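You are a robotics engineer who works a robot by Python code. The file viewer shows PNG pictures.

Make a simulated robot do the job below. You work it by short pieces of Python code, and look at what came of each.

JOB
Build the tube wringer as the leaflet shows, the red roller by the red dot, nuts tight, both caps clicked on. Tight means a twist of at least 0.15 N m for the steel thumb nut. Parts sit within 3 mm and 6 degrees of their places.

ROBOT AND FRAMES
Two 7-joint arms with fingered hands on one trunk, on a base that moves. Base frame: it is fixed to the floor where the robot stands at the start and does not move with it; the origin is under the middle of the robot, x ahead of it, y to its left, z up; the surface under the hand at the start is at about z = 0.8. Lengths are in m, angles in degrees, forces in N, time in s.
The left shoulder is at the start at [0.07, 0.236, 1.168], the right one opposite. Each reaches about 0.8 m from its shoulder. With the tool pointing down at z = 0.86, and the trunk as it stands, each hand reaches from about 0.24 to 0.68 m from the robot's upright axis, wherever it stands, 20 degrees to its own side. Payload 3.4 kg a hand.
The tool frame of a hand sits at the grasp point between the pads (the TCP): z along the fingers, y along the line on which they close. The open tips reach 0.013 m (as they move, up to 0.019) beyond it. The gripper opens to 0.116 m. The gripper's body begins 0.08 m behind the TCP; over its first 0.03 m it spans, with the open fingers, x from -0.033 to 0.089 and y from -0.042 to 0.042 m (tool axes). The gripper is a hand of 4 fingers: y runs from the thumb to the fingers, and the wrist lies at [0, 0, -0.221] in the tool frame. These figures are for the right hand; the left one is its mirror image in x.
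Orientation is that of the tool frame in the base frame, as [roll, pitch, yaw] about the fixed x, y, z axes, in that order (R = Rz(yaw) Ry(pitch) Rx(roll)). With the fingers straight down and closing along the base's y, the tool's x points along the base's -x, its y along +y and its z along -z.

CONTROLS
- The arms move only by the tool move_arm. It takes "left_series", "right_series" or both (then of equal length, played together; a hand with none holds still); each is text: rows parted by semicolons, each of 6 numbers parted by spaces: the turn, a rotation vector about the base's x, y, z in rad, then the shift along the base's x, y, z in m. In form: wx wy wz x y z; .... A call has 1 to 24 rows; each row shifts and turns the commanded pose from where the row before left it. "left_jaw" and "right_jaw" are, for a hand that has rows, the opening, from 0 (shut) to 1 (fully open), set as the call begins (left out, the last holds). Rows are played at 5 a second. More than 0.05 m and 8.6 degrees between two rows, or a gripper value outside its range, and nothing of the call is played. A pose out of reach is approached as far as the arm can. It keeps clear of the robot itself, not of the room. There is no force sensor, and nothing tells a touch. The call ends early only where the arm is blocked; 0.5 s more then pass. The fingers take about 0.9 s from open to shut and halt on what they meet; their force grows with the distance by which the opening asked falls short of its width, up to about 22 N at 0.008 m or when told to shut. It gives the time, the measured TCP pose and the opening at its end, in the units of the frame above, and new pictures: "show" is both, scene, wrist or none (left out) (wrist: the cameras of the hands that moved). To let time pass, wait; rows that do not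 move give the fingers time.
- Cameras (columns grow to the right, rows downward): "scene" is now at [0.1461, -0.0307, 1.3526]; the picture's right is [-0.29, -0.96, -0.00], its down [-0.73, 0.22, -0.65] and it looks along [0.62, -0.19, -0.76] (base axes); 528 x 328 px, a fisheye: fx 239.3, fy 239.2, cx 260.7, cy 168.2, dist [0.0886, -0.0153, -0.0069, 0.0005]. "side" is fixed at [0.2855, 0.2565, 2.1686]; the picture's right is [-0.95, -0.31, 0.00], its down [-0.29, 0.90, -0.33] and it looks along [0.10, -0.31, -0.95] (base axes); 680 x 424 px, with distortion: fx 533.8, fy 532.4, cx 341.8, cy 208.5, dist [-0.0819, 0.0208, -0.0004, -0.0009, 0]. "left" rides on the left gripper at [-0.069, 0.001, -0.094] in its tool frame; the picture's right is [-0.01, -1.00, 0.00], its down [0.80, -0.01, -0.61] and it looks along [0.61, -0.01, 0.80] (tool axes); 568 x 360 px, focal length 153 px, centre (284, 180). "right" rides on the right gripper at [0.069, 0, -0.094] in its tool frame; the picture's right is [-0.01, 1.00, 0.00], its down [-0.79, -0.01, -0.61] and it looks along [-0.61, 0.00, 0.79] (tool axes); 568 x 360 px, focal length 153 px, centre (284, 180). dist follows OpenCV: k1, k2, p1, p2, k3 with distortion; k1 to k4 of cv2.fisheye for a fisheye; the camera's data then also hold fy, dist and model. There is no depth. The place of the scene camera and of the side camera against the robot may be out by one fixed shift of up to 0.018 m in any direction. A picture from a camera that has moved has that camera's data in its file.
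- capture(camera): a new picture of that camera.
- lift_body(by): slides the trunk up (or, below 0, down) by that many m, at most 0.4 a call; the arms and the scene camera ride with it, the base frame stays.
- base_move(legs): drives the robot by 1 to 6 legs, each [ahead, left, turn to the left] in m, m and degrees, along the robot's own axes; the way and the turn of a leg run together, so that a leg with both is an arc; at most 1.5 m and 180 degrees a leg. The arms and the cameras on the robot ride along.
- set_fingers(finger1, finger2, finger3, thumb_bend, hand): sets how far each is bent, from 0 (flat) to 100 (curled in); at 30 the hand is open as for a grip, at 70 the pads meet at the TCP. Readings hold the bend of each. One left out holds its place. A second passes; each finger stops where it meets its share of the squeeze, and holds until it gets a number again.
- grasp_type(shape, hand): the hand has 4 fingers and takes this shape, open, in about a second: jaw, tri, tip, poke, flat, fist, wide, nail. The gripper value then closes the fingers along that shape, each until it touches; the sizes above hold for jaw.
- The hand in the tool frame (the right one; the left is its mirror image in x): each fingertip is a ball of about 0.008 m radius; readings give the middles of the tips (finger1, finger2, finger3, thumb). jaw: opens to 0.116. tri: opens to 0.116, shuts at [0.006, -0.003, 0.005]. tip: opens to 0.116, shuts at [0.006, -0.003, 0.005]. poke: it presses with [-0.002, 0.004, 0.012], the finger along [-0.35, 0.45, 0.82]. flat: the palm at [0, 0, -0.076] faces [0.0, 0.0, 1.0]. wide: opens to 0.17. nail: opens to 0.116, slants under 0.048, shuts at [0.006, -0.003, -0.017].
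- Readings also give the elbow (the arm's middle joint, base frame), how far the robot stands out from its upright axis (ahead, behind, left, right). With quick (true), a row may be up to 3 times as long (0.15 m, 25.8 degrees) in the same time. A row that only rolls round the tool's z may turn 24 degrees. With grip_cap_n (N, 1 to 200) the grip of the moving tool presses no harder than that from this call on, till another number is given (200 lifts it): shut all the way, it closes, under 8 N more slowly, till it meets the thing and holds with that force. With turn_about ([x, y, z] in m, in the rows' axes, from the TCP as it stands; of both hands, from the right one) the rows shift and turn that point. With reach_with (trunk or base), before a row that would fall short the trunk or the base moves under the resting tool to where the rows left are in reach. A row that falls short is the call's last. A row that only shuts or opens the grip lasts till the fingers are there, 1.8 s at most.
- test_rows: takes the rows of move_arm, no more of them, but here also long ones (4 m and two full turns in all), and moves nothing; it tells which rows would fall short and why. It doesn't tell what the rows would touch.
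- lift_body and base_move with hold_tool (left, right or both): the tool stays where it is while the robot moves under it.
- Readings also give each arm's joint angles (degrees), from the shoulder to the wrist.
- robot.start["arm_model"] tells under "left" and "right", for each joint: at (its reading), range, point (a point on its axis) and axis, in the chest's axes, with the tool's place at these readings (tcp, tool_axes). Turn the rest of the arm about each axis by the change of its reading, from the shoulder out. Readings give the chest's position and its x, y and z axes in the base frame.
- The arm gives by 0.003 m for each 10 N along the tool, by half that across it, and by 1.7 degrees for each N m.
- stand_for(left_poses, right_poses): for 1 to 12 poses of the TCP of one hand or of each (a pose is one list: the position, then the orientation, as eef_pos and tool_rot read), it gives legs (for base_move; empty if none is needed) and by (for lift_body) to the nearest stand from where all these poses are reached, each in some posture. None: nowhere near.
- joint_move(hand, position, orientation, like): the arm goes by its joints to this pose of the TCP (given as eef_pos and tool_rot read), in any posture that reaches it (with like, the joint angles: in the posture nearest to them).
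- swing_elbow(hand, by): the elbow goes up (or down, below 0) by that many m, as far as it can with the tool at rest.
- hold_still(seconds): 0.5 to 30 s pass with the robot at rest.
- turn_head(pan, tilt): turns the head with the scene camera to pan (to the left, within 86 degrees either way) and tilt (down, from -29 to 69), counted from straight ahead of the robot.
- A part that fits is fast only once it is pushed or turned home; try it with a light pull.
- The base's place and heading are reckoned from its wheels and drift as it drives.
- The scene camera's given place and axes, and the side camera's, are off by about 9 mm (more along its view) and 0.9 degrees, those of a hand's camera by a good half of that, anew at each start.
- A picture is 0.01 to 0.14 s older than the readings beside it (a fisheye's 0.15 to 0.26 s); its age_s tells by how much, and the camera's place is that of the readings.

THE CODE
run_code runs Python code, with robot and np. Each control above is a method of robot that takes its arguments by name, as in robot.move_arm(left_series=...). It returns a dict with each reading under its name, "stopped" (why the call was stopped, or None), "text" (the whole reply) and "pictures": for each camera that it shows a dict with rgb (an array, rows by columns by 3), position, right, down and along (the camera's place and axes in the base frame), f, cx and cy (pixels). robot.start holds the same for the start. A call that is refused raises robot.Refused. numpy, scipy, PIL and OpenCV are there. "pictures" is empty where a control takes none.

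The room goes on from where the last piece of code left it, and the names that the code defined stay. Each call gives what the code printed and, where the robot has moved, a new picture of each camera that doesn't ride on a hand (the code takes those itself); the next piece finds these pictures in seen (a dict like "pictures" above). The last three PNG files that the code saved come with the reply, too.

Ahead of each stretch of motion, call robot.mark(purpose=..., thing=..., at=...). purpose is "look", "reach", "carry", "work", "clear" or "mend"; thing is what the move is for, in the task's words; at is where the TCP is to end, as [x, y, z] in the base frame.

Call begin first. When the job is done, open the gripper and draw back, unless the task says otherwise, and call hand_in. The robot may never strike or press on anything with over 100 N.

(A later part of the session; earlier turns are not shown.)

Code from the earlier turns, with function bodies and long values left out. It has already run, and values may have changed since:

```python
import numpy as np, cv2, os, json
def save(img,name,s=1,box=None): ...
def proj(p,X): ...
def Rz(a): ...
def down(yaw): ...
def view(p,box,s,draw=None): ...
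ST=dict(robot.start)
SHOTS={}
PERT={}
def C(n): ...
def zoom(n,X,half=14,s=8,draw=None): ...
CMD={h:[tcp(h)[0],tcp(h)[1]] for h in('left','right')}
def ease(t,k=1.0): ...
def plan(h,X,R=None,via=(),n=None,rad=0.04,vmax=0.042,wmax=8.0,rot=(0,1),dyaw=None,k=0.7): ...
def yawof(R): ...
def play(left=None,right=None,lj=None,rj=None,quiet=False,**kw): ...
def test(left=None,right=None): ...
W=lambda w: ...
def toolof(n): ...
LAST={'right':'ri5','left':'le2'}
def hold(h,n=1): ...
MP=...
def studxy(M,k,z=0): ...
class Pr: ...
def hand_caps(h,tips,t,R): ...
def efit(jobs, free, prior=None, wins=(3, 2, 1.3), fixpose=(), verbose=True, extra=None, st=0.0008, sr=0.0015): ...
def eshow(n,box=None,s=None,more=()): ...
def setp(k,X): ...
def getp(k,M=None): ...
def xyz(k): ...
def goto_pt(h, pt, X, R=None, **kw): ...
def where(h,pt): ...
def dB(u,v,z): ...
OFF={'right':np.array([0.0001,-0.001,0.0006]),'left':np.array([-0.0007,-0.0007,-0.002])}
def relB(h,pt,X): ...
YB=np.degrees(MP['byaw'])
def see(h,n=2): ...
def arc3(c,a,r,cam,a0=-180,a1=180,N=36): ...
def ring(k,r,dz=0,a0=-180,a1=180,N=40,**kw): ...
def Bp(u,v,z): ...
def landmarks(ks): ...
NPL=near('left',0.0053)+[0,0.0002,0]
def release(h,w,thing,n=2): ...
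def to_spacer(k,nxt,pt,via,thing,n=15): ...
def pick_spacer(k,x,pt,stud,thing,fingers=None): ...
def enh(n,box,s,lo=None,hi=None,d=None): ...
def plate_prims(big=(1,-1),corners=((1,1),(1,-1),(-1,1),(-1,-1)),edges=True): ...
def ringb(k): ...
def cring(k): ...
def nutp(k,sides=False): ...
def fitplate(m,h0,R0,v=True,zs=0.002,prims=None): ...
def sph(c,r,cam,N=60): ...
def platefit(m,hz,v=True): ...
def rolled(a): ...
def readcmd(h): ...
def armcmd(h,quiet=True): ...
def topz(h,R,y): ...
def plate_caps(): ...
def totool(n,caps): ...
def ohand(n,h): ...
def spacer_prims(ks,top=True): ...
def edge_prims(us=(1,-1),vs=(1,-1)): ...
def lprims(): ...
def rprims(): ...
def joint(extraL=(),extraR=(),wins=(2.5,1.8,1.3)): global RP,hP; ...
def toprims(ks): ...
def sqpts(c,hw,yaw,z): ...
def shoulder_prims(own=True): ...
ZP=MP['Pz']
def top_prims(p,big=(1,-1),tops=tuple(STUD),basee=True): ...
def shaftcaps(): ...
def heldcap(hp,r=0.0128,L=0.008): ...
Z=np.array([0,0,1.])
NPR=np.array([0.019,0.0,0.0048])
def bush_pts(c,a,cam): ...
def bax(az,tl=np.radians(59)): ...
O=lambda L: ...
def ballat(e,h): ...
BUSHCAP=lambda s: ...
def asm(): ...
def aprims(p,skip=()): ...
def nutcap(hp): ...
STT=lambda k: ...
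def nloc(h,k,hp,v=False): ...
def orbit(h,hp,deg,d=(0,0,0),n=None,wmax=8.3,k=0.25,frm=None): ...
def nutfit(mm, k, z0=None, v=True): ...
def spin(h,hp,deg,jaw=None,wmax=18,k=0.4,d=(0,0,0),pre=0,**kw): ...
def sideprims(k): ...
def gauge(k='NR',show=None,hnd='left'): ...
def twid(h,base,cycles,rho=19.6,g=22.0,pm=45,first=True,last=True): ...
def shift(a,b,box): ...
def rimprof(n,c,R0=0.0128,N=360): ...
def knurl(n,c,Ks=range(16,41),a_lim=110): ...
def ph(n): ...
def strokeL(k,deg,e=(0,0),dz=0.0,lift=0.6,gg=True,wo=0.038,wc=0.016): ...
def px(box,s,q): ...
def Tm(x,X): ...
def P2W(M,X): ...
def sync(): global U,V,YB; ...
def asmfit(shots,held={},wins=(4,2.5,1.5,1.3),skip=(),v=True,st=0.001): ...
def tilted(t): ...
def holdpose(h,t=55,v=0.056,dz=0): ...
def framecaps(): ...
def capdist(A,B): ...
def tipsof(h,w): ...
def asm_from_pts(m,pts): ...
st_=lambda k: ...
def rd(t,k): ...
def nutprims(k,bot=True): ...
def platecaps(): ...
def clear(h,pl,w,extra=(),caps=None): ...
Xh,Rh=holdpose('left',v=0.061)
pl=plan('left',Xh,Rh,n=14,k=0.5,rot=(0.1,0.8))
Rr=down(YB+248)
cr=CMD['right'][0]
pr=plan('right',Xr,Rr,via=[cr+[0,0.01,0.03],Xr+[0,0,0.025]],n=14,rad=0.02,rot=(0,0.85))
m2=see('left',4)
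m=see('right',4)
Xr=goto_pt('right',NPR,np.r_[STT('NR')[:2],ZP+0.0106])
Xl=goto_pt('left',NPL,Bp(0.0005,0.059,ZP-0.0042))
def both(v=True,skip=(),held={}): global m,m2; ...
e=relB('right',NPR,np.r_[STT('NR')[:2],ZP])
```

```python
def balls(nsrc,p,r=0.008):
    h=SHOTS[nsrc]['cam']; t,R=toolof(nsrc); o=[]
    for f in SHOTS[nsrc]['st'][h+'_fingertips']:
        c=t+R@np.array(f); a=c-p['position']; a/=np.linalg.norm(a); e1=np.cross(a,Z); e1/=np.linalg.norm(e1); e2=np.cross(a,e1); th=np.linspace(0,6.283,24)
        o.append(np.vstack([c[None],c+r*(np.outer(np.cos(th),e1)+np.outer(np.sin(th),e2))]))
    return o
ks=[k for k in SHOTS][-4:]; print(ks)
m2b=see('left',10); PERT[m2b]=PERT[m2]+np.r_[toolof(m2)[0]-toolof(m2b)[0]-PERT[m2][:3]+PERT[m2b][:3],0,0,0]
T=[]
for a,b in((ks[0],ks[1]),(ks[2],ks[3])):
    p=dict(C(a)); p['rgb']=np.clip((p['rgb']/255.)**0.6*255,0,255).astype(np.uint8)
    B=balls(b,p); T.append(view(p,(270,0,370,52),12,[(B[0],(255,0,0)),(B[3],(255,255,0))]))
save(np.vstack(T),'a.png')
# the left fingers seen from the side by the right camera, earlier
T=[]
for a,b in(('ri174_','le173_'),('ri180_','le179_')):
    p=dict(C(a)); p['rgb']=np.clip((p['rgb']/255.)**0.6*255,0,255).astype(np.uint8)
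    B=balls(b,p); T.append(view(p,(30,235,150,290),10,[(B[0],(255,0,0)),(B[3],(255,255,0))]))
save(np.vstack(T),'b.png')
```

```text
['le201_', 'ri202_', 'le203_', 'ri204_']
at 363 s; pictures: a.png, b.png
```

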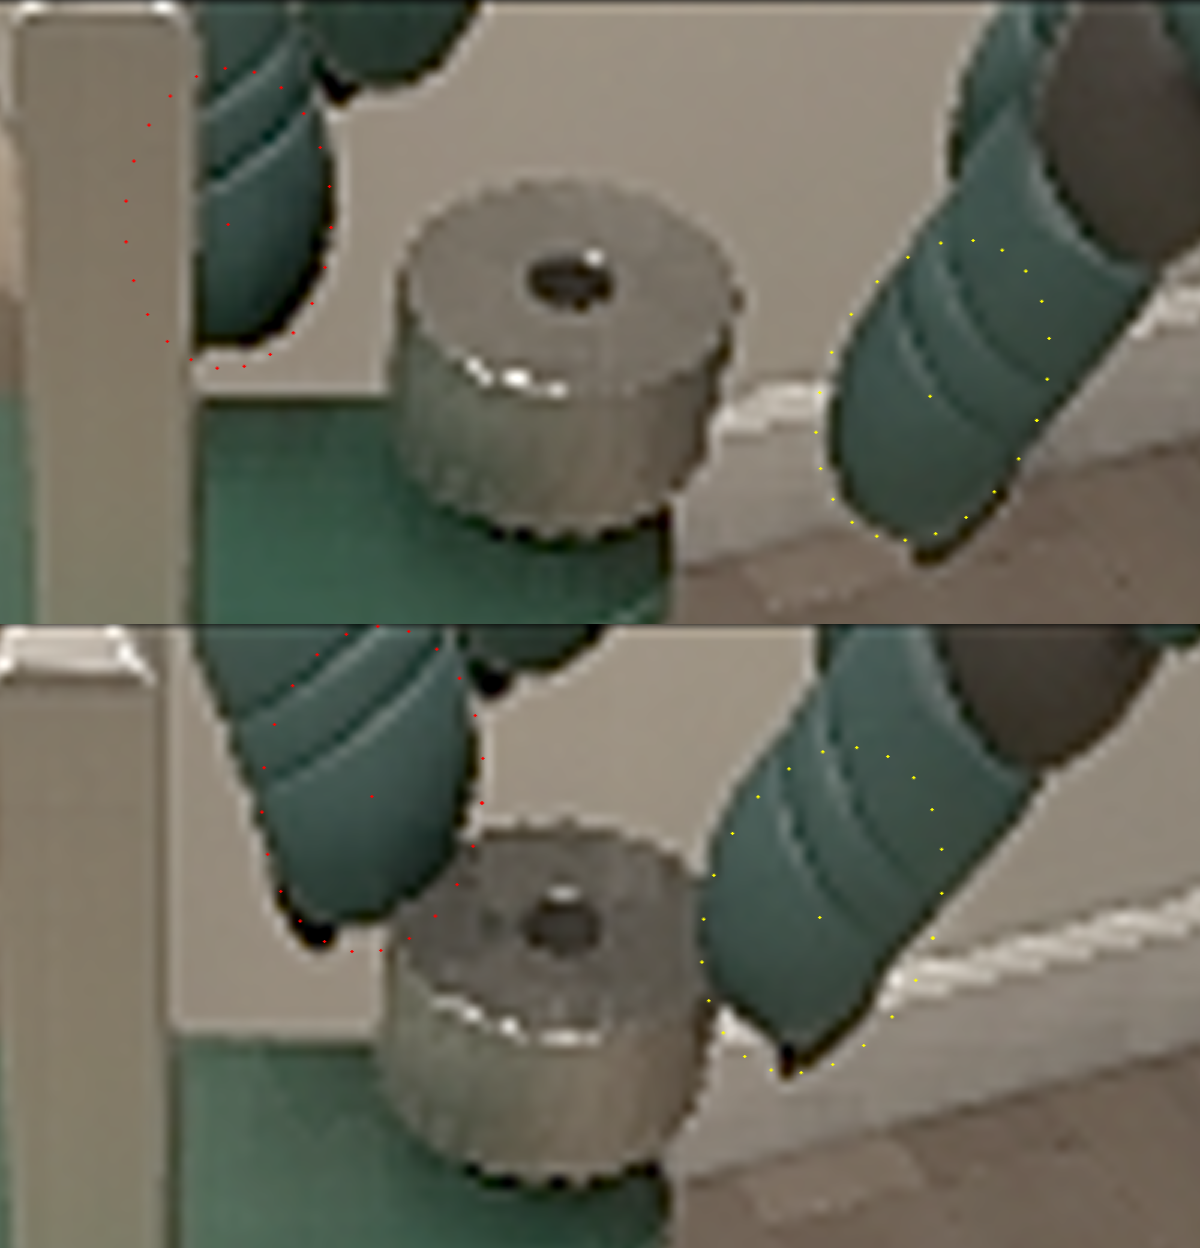

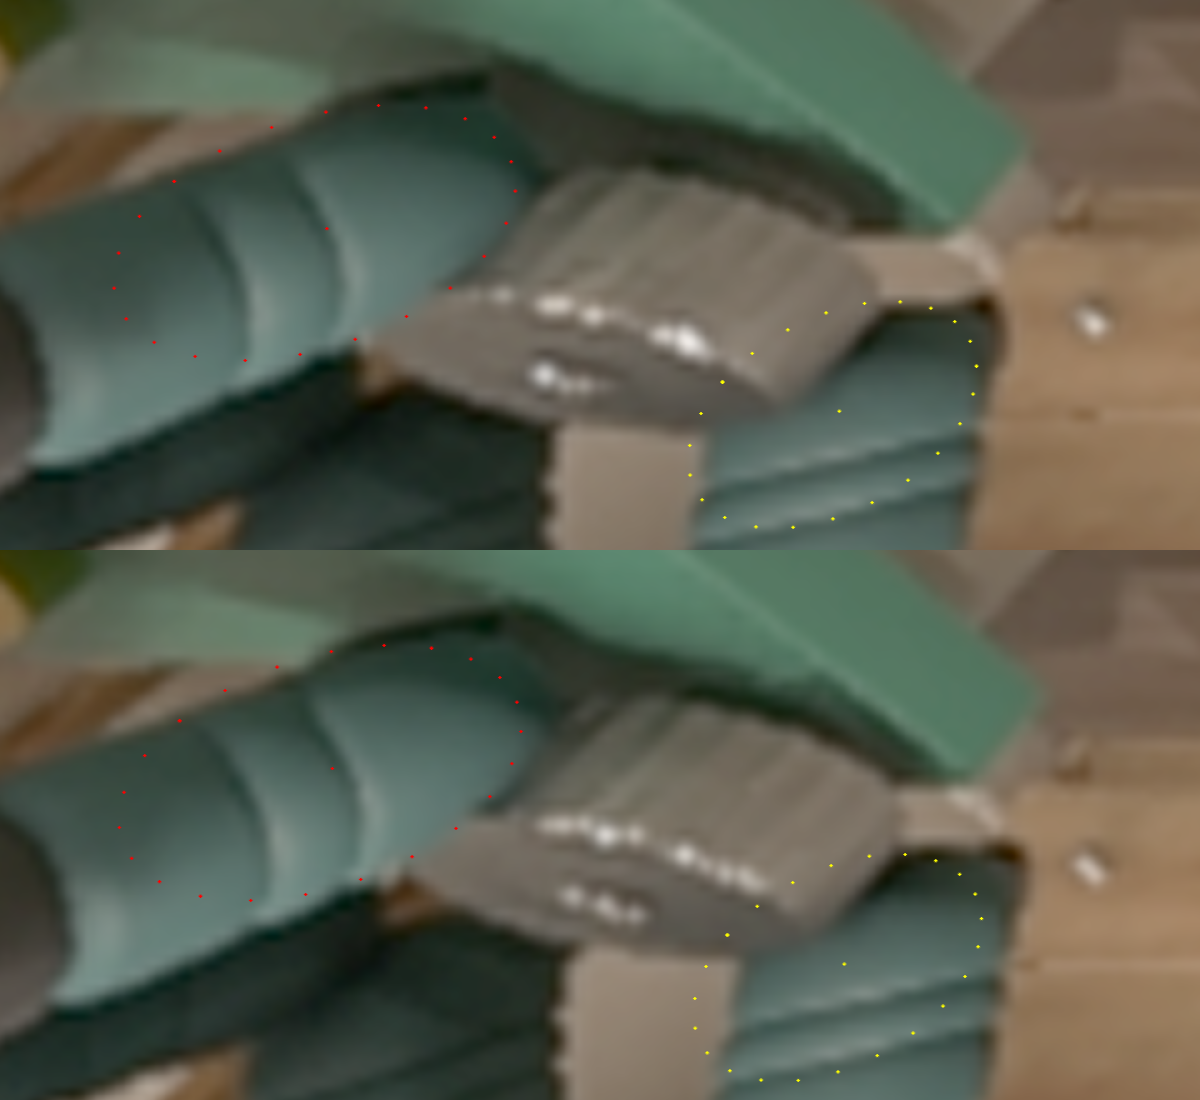

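```python
play(right=hold('right',1)+plan('right',CMD['right'][0]+dB(0,0.3,-1.9),n=2,k=0.3),rj=W(0.034),quiet=True)
both(False); print(relB('right',NPR,np.r_[STT('NR')[:2],ZP]),ST['right_fingertips']); A=(m2,m)
play(right=hold('right'),rj=W(0.018),grip_cap_n=10)
both(False); print(relB('right',NPR,np.r_[STT('NR')[:2],ZP]),ST['right_fingertips'])
def sidelook(pairs,box=(270,0,370,52),name='a.png'):
    T=[]
    for a,b in pairs:
        p=dict(C(a)); p['rgb']=np.clip((p['rgb']/255.)**0.6*255,0,255).astype(np.uint8)
        B=balls(b,p); T.append(view(p,box,12,[(B[0],(255,0,0)),(B[3],(255,255,0))]))
    save(np.vstack(T),name)
sidelook([A,(m2,m)]); save(zoom(m,STT('NR'),45,10),'b.png')
```

```text
["right joints allow a turn about the tool's z of: [210.0, -130.0]"]
frame: shift [-12.2  21.9] turn -21.0
off [-1.7 -3.8  0.8] [0.6 0.6 1.6]
[ 0.3114  0.7524 11.2223] [[0.0195, 0.0258, 0.0048], [-0.0193, 0.0253, 0.0038], [-0.019, -0.0254, 0.0036], [0.0184, -0.0248, 0.0043]]
["right joints allow a turn about the tool's z of: [210.0, -130.0]"]
right t=365.9 [ 0.3888 -0.2078  0.9178] yaw -147.2 err mm [0.8 0.  5.8] deg [ 0.4 -0.2 -0.3] w 0.0162 q [80, 41, -89, 142, -99, 92, -36] chest z 1.1687
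frame: shift [-12.2  22.4] turn -20.9
off [-1.5 -3.7  0.2] [0.4 1.3 6.5]
[-0.0054  0.8887 16.2787] [[0.0184, 0.0103, 0.0016], [-0.0189, 0.0077, 0.0018], [-0.0194, -0.0088, 0.0019], [0.0185, -0.0132, 0.0023]]
at 366 s; pictures: scene, side, a.png, b.png
```

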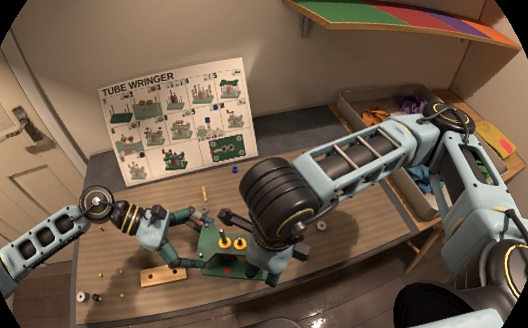

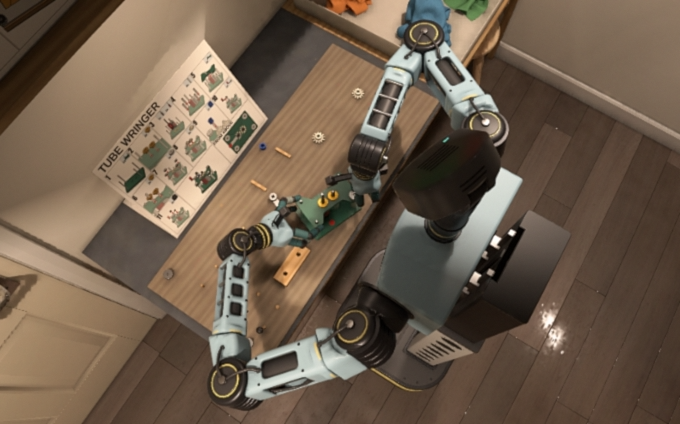

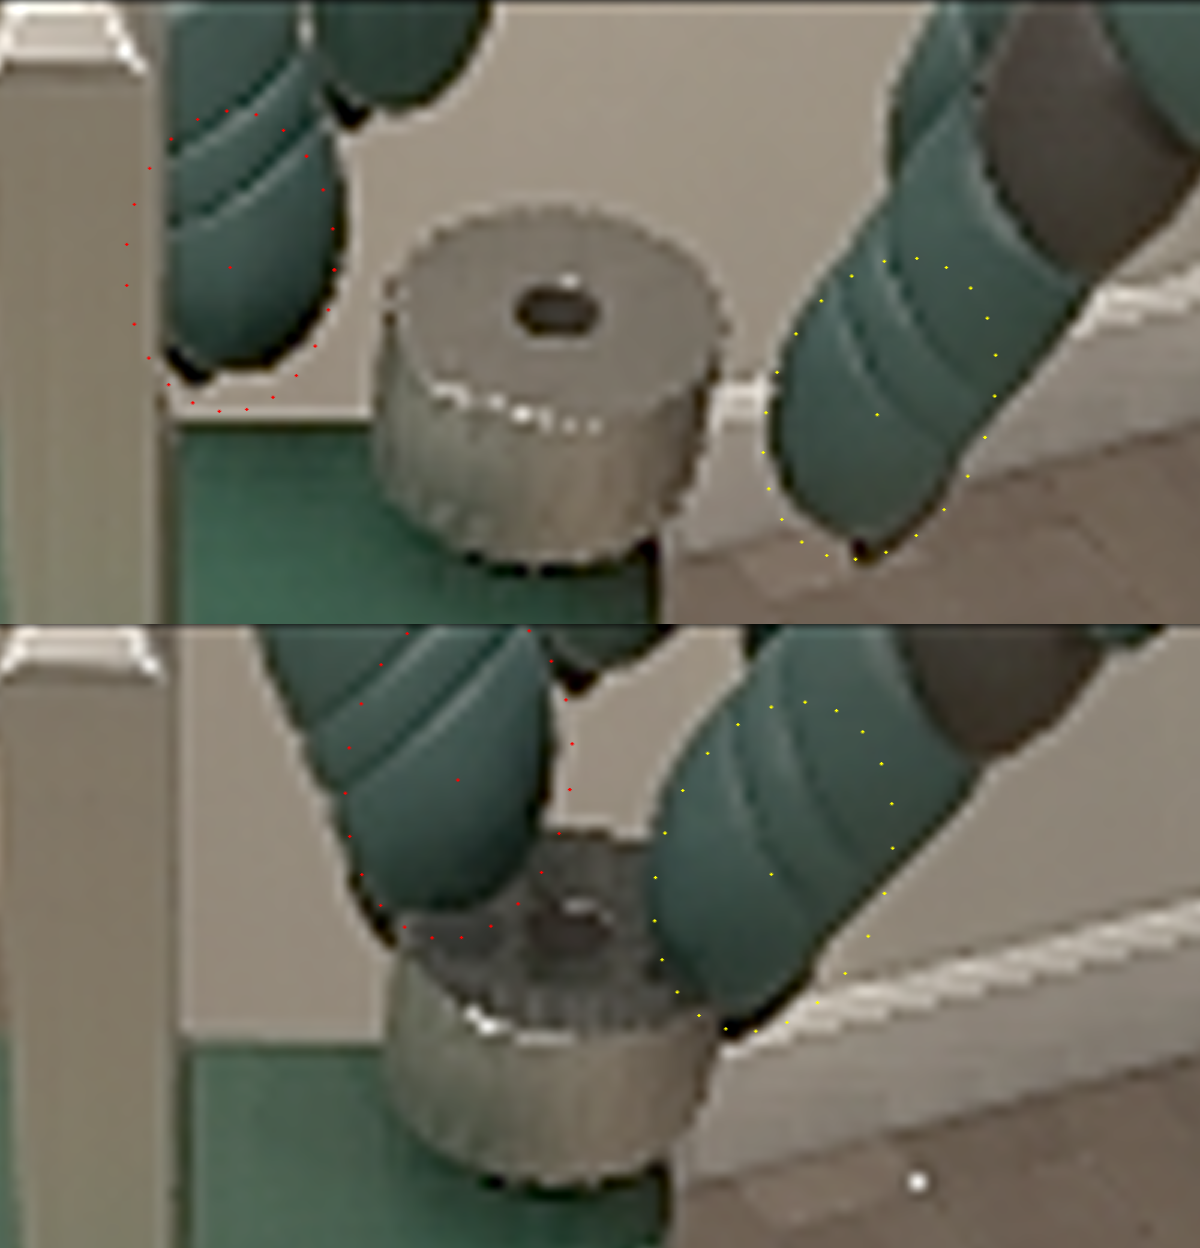

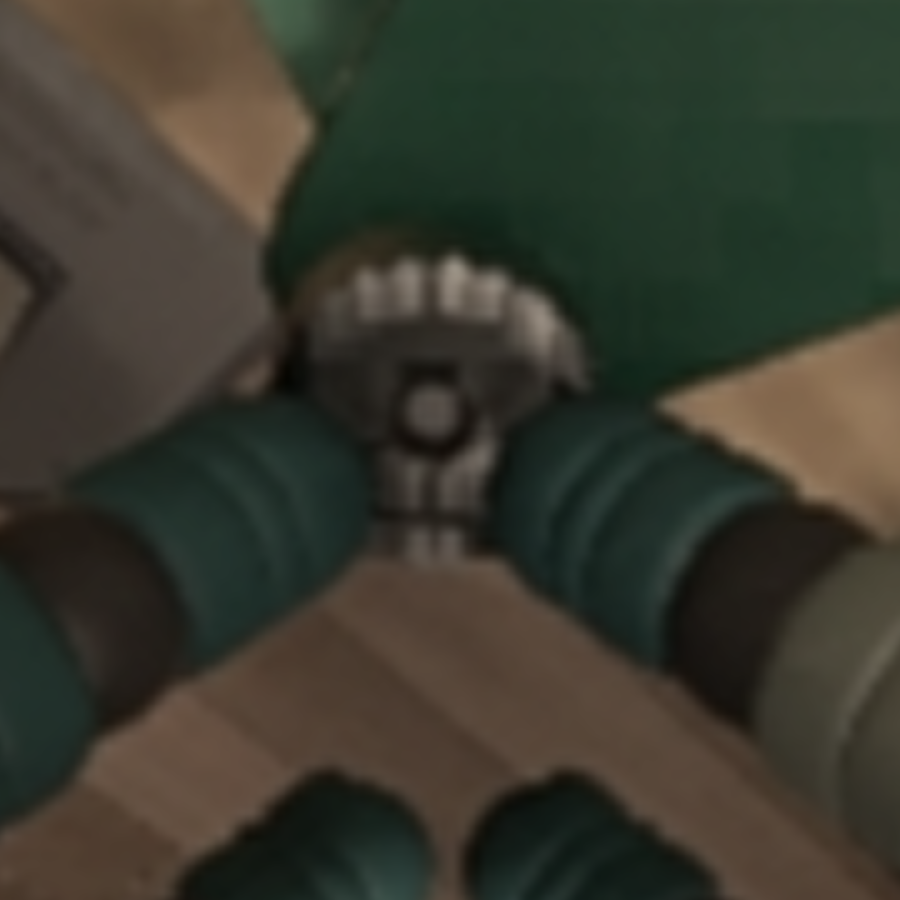

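```python
def ngauge(k,n,n2=None,show=None):
    h=SHOTS[n]['cam']; o='left' if h=='right' else 'right'; MP.update(nox=0.,noy=0.); MP['nh']=0.0087
    pr=nutprims(k); oc=shaftcaps()+ohand(n,o)
    efit({n:([pr[3]],(),oc)},['nt'],fixpose=[n],wins=(2.5,1.8,1.3),verbose=False); a=MP['nt']; na=sum(len(d['e']) for d in efit.D[n])
    if show: save(eshow(n,box=np.r_[proj(C(n),STT(k))[0]-28,proj(C(n),STT(k))[0]+28]),show)
    print('gauge (by lower rim) top %.2f'%(a*1000),na); return a
def phase(n,k): 
    setp('H',np.r_[STT(k)[:2],ZP+MP['nt']]); MP.update(Htx=0,Hty=0); return ph(n)
MP['nt']=0.0128; ngauge('NR','le199_'); ngauge('NR',m2); print(phase('ri200_','NR'),phase(m,'NR'))
robot.mark(purpose='work',thing='thumb nut',at=CMD['right'][0].tolist())
pr=orbit('right',NPR,-127.5,(0,0,-0.3)); test(right=pr); print(clear('right',pr,0.012,caps=shaftcaps()))
play(right=pr)
both(False); print(relB('right',NPR,np.r_[STT('NR')[:2],ZP]),ST['right_fingertips'])
ngauge('NR',m2,show='c.png'); print(phase(m,'NR'))
sidelook([(m2,m)]); save(zoom(m,STT('NR'),45,10),'b.png')
```

```text
gauge (by lower rim) top 13.88 23
gauge (by lower rim) top 12.86 24
(np.float64(8.6), 49) (np.float64(4.2), 48)
every row is in reach
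right fingertips at the last pose, as now bent (base frame): [[0.393, -0.197, 0.911], [0.398, -0.159, 0.911], [0.416, -0.161, 0.91], [0.417, -0.199, 0.91]]
[40, 41, 42, 40, 37, 34, 30, 27, 23, 19, 16, 14, 12, 11, 11, 11, 13, 10]
["right joints allow a turn about the tool's z of: [80.0, -260.0]"]
right t=370.2 [ 0.4061 -0.1787  0.92  ] yaw 85.7 err mm [ 0.7 -0.2  8.3] deg [-0.6 -0.5  0.1] w 0.0192 q [74, 32, -84, 136, -102, 99, 93] chest z 1.1704
frame: shift [-9.6 24.4] turn -20.6
off [-1.5 -0.7  1.1] [-0.4  1.6  7.5]
[-2.2119 -2.2284 16.9952] [[0.0187, 0.0147, 0.004], [-0.0187, 0.0143, 0.0039], [-0.0193, -0.0138, 0.0042], [0.0194, -0.0162, 0.0034]]
gauge (by lower rim) top 12.53 15
(np.float64(12.2), 24)
at 370 s; pictures: scene, side, c.png, a.png, b.png
```

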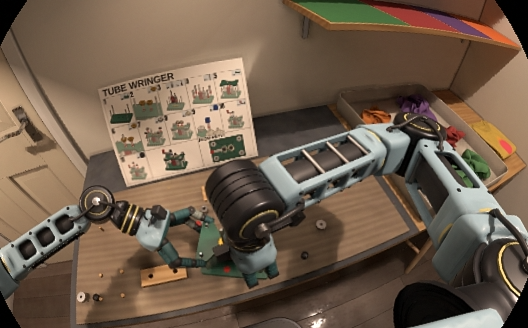

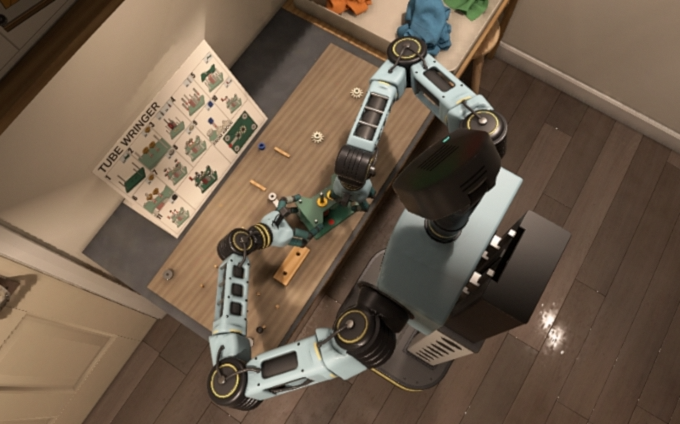

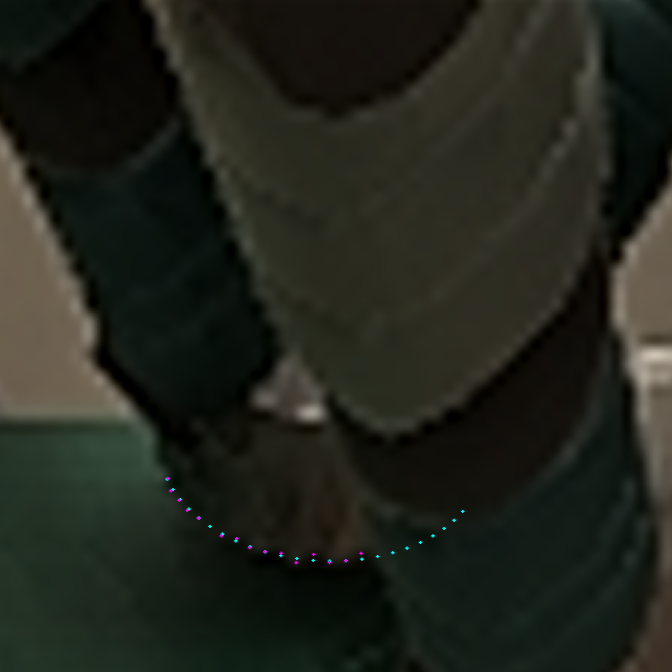

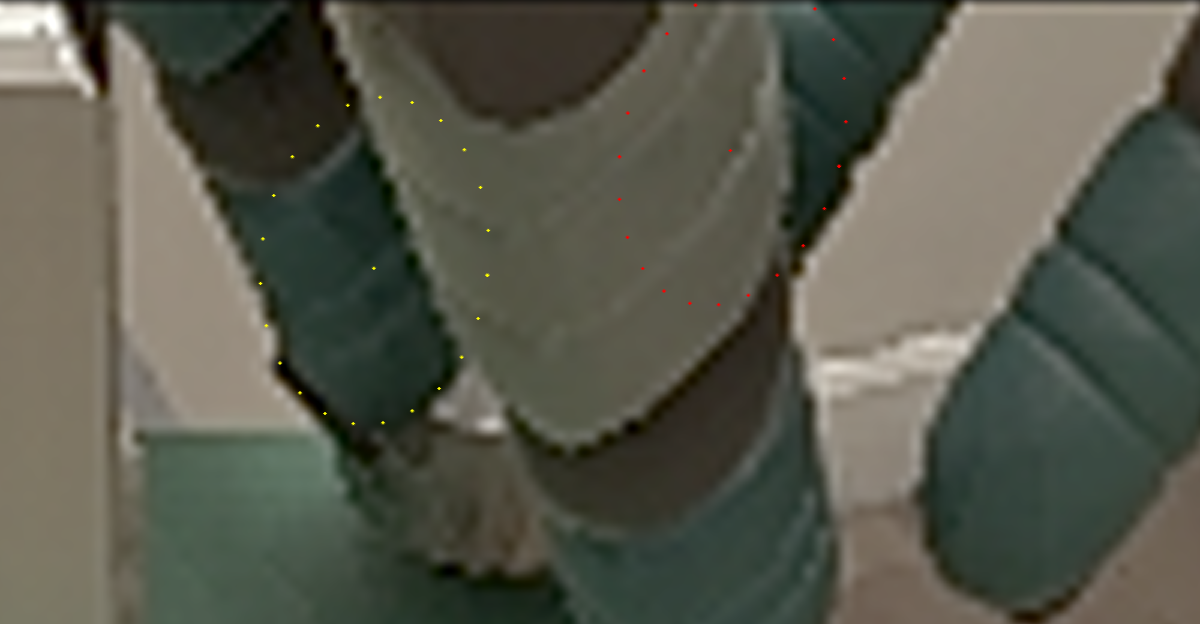

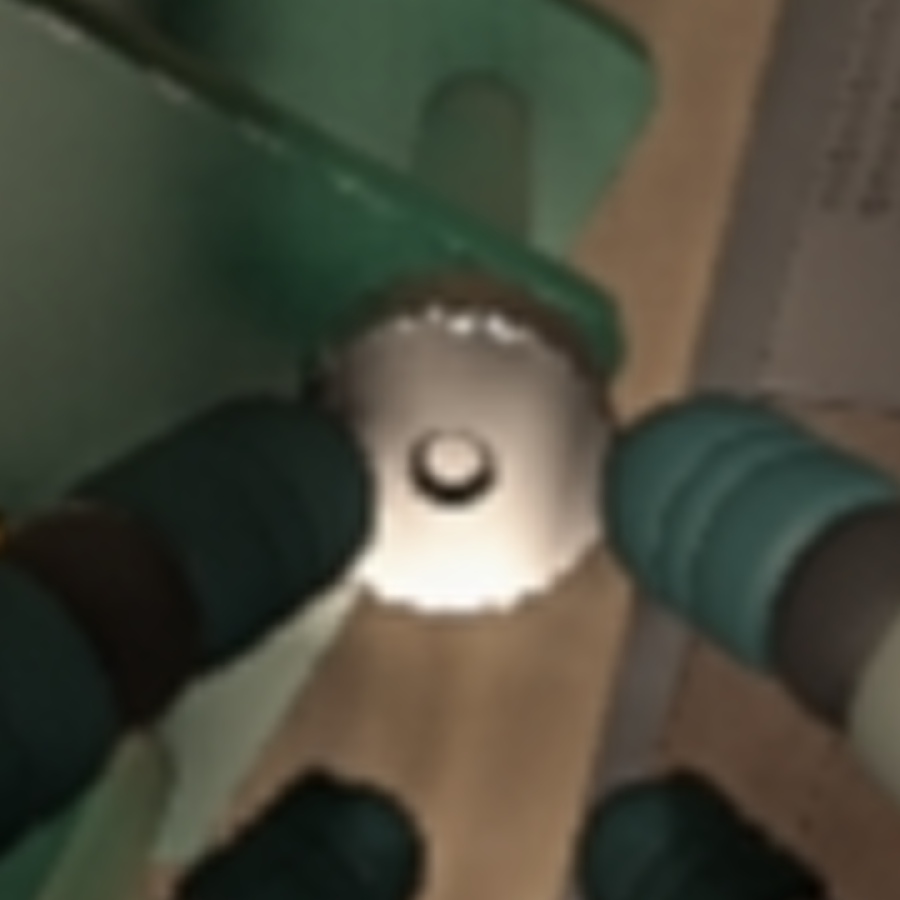

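```python
NP={'left':NPL,'right':NPR}
def other(h): return 'left' if h=='right' else 'right'
def relyaw(h,ref): return (yawof(CMD[h][1])-YB-ref+180)%360-180+ref
def helix(h,k,y0,y1,zs,off=(0,0,0),kk=0.4,n=None,wmax=19,p0=None):
    # near pair goes round the stud from yaw y0 to y1 (frame-relative); zs: function of row share -> ball height over the plate (mm)
    c,R=CMD[h]; P0=c+R@NP[h]; P1=np.r_[STT(k)[:2]-np.array(off)[:2],0]
    if n is None: n=int(np.ceil(abs(y1-y0)*(1+0.5*kk)/wmax))
    out=[]
    for i in range(1,n+1):
        s=ease(i/n,kk); Rn=Rz((y1-y0)*s)@R; P=P0+(P1-P0)*min(1,i/(p0 or n)); P[2]=ZP+zs(i,n)/1000; out.append((P-Rn@NP[h],Rn))
    return out
def ballz(h):
    t,R=toolof(LAST[h]); F=np.array(ST[h+'_fingertips'])[[0,3]]; return ((t+R@F.mean(0))[2]-ZP)*1000
def state(h,k,g=True):
    both(False); e=relB(h,NP[h],STT(k)); F=np.array(ST[h+'_fingertips'])*1000
    print('  rel',e[:2].round(1),'ball %.1f'%ballz(h),'tips y',F[:,1].round(1),'x',F[[0,3],0].round(1))
    if g: ngauge(k,LAST[other(h)])
    return e
def back(h,k,y0,zb,up=13,w=0.038):
    y=relyaw(h,y0-150)
    pl=helix(h,k,y,y0,lambda i,n:up if i<n-2 else zb+(up-zb)*(n-i)/3,off=0.5*np.r_[OFF[h][:2],0])
    c,R=CMD[h]; z=(c+R@NP[h])[2]; first=[(c+[0,0,ZP+up/1000-z],R)]
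    play(**{h:first+pl,h[0]+'j':W(w)},quick=True,quiet=True)
def screw(h,k,deg,zb,cap=6,w=0.016,wmax=13,hold_=2):
    y=relyaw(h,180); c,R=CMD[h]; e=where(h,NP[h])-STT(k); c1=c-np.r_[0.7*e[:2],0]
    pl=plan(h,c1,n=1)*hold_; o=orbit(h,NP[h],-deg,(0,0,zb-((c+R@NP[h])[2]-ZP)*1000),wmax=wmax,k=0.3,frm=(c1,R))
    play(**{h:pl+o,h[0]+'j':W(w)},quick=True,quiet=True,grip_cap_n=cap)
back('right','NR',340,8.0,up=15); state('right','NR'); A=(m2,m)
sidelook([A])
```

```text
["right joints allow a turn about the tool's z of: [310.0, -40.0]"]
frame: shift [-9.3 24.1] turn -20.3
off [-1.1 -1.1  0.8] [-1.  -0.8  2.4]
  rel [-0.3 -1.6] ball 9.8 tips y [ 27.1  26.2 -26.8 -25.9] x [18.8 19.7]
gauge (by lower rim) top 12.41 9
at 374 s; pictures: scene, side, a.png
```

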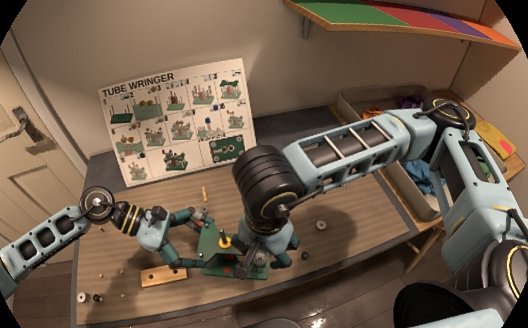

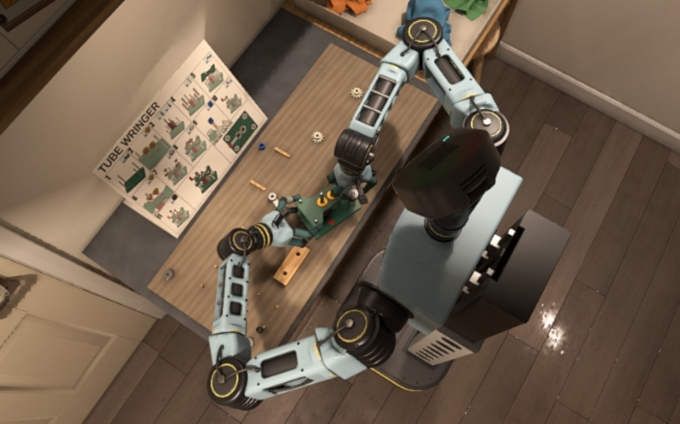

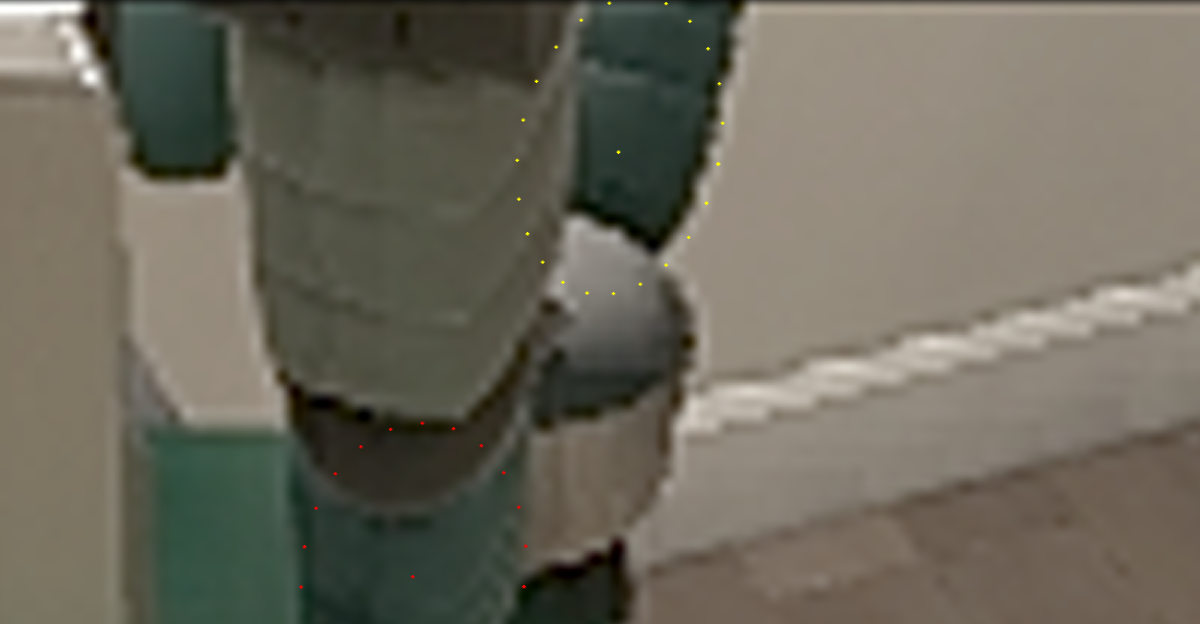

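```python
screw('right','NR',225,8.0,cap=7); state('right','NR'); print(phase(m,'NR'))
sidelook([(m2,m)]); save(zoom(m,STT('NR'),45,10),'b.png')
```

```text
["right joints allow a turn about the tool's z of: [80.0, -270.0]"]
frame: shift [-9.9 23.2] turn -20.5
off [-2.  -1.5  1.2] [-2.4 -0.5  8.8]
  rel [-1.3 -0. ] ball 18.4 tips y [ 14.3  13.7 -12.3 -14.3] x [19.6 19.3]
gauge (by lower rim) top 12.63 11
(np.float64(5.6), 64)
at 379 s; pictures: scene, side, a.png, b.png
```

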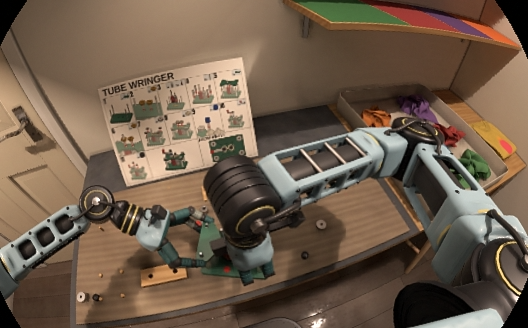

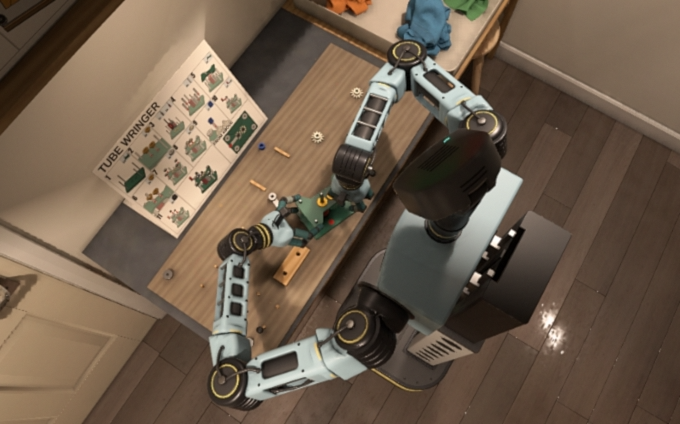

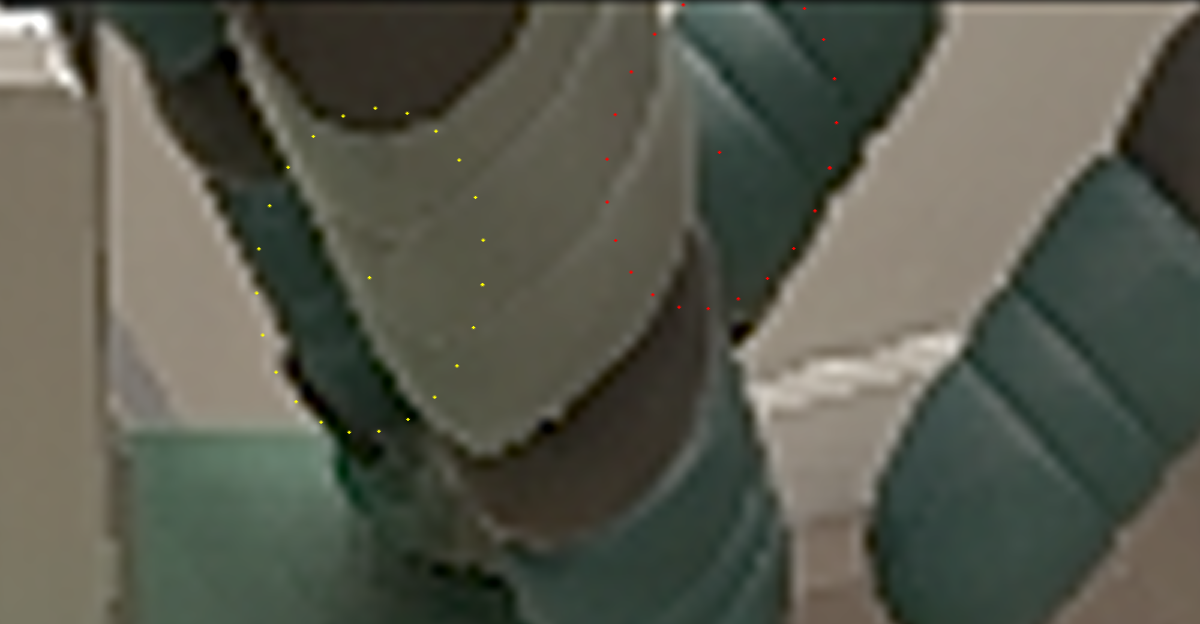

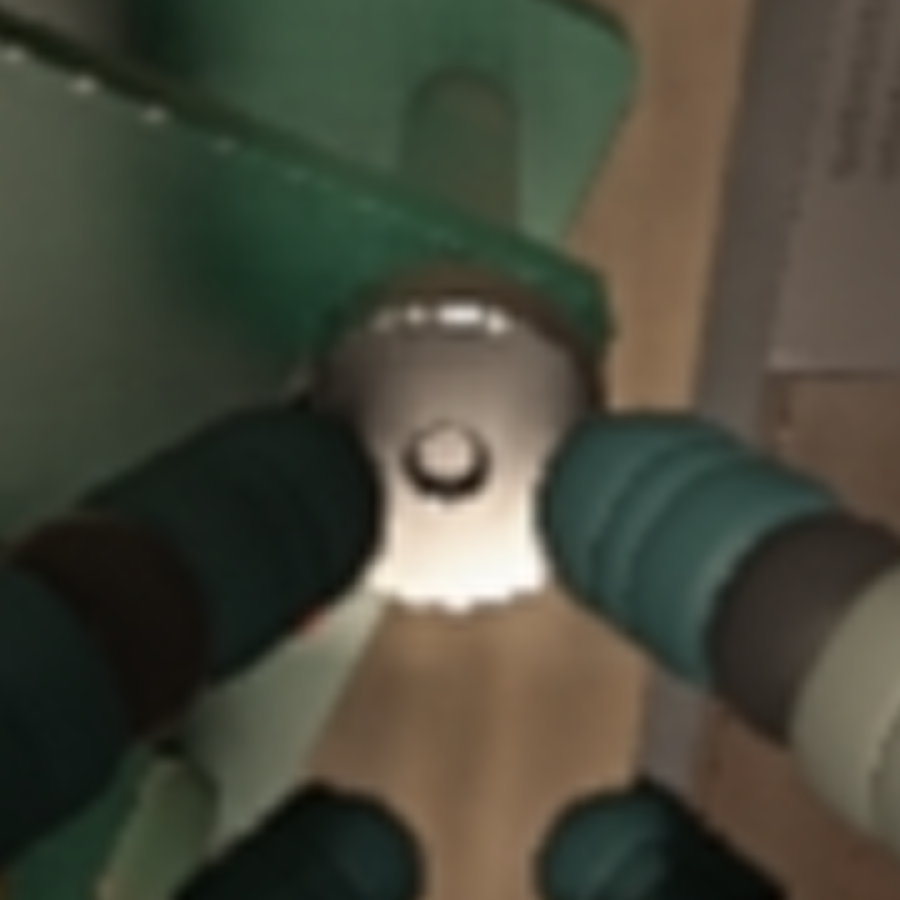

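```python
L=[(k,SHOTS[k]['st']['time']) for k in SHOTS if 'st' in SHOTS[k] and 200<SHOTS[k]['st']['time']<300]
print(L)
def gam(p,g=0.6):
    p=dict(p); p['rgb']=np.clip((p['rgb']/255.)**g*255,0,255).astype(np.uint8); return p
# nut A on the mat, seen by the left camera now
n_=see('left',16); save(np.hstack([zoom(gam(C(n_)),getp('NA'),16,18),zoom(gam(C('le199_')),getp('NA'),16,18)]),'a.png'); LAST['left']=m2
```

```text
[('ri123_', 201.3), ('le124_', 201.3), ('ri125_', 202.7), ('le126_', 202.7), ('ri127_', 205.2), ('le128_', 205.2), ('ri129_', 206.8), ('le130_', 206.8), ('ri131_', 208.5), ('ri132_', 211.6), ('le133_', 211.6), ('le134_', 216.4), ('ri135_', 216.4), ('ri136_', 216.4), ('le137_', 218.4), ('ri138_', 218.4), ('le139_', 220.5), ('ri140_', 220.5), ('ri141_', 221.7), ('le142_', 221.7), ('ri143_', 223.4), ('ri144_', 229.1), ('le145_', 229.1), ('le146_', 229.1), ('ri147_', 230.9), ('le148_', 230.9), ('ri149_', 232.6), ('le150_', 232.6), ('ri151_', 233.9), ('le152_', 233.9), ('le153_', 237.2), ('le154_', 241.5), ('n154b', 241.5), ('sc242', 241.5), ('le155_', 246.3), ('le156_', 251.5), ('ri157_', 251.5), ('ri158_', 251.5), ('le159_', 261.5), ('ri160_', 261.5), ('le161_', 264.8), ('ri162_', 264.8), ('le163_', 271.2), ('ri164_', 271.2), ('le165_', 272.8), ('ri166_', 272.8), ('le167_', 275.5), ('ri168_', 275.5), ('le169_', 281.9), ('ri170_', 281.9), ('le171_', 285.1), ('ri172_', 285.1), ('le173_', 285.1), ('ri174_', 285.1), ('le175_', 295.0), ('ri176_', 295.0)]
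at 379 s; pictures: a.png
```

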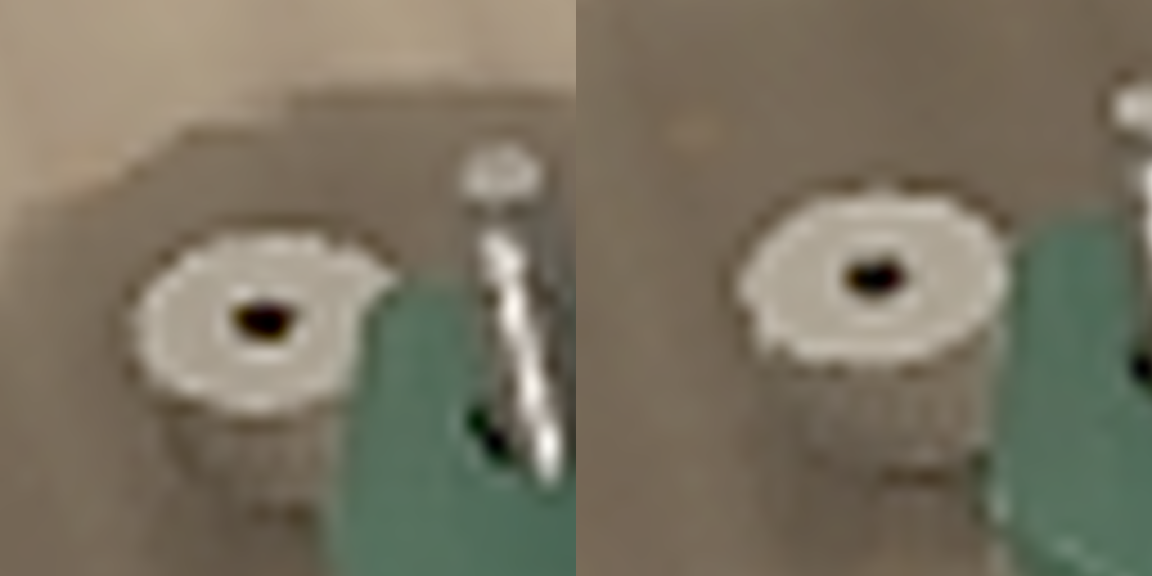

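```python
c_=np.r_[0.4301,-0.2391,0.912]
T=[zoom(gam(C(n)),c_,32,9) for n in ['ri144_','ri147_','ri149_','ri151_','ri157_','ri174_']]
save(np.vstack([np.hstack(T[:2]),np.hstack(T[2:4])]),'a.png')
save(np.hstack(T[4:]),'b.png')
# triangulate nut A with left (oblique) and right (steep) views
MP['NAz']=0.820
efit({'le199_':([ring('NA','nr',a0=-60,a1=180),ring('NA','nb',N=16,feat='Y',sig=0.5)],),'ri200_':(nutp('NA'),),'ri202_':(nutp('NA'),),'le201_':([ring('NA','nb',N=16,feat='Y',sig=0.5)],)},xyz('NA'),fixpose=['le199_','ri200_','ri202_','le201_'])
T=[zoom(gam(C(n)),getp('NA'),24,12) for n in ['ri190_','ri192_','ri200_','ri176_']]
save(np.vstack([np.hstack(T[:2]),np.hstack(T[2:4])]),'c.png')
```

```text
NAx=420.70(0.14) NAy=-386.99(0.44) NAz=820.84(0.33)
le199_  NA_onr:40/0.15 NA_onb:16/0.13
ri200_  NA_onr:40/0.13 NA_onb:16/0.22
ri202_  NA_onr:31/0.15 NA_onb:16/0.22
le201_  NA_onb:16/0.19
at 379 s; pictures: a.png, b.png, c.png
```

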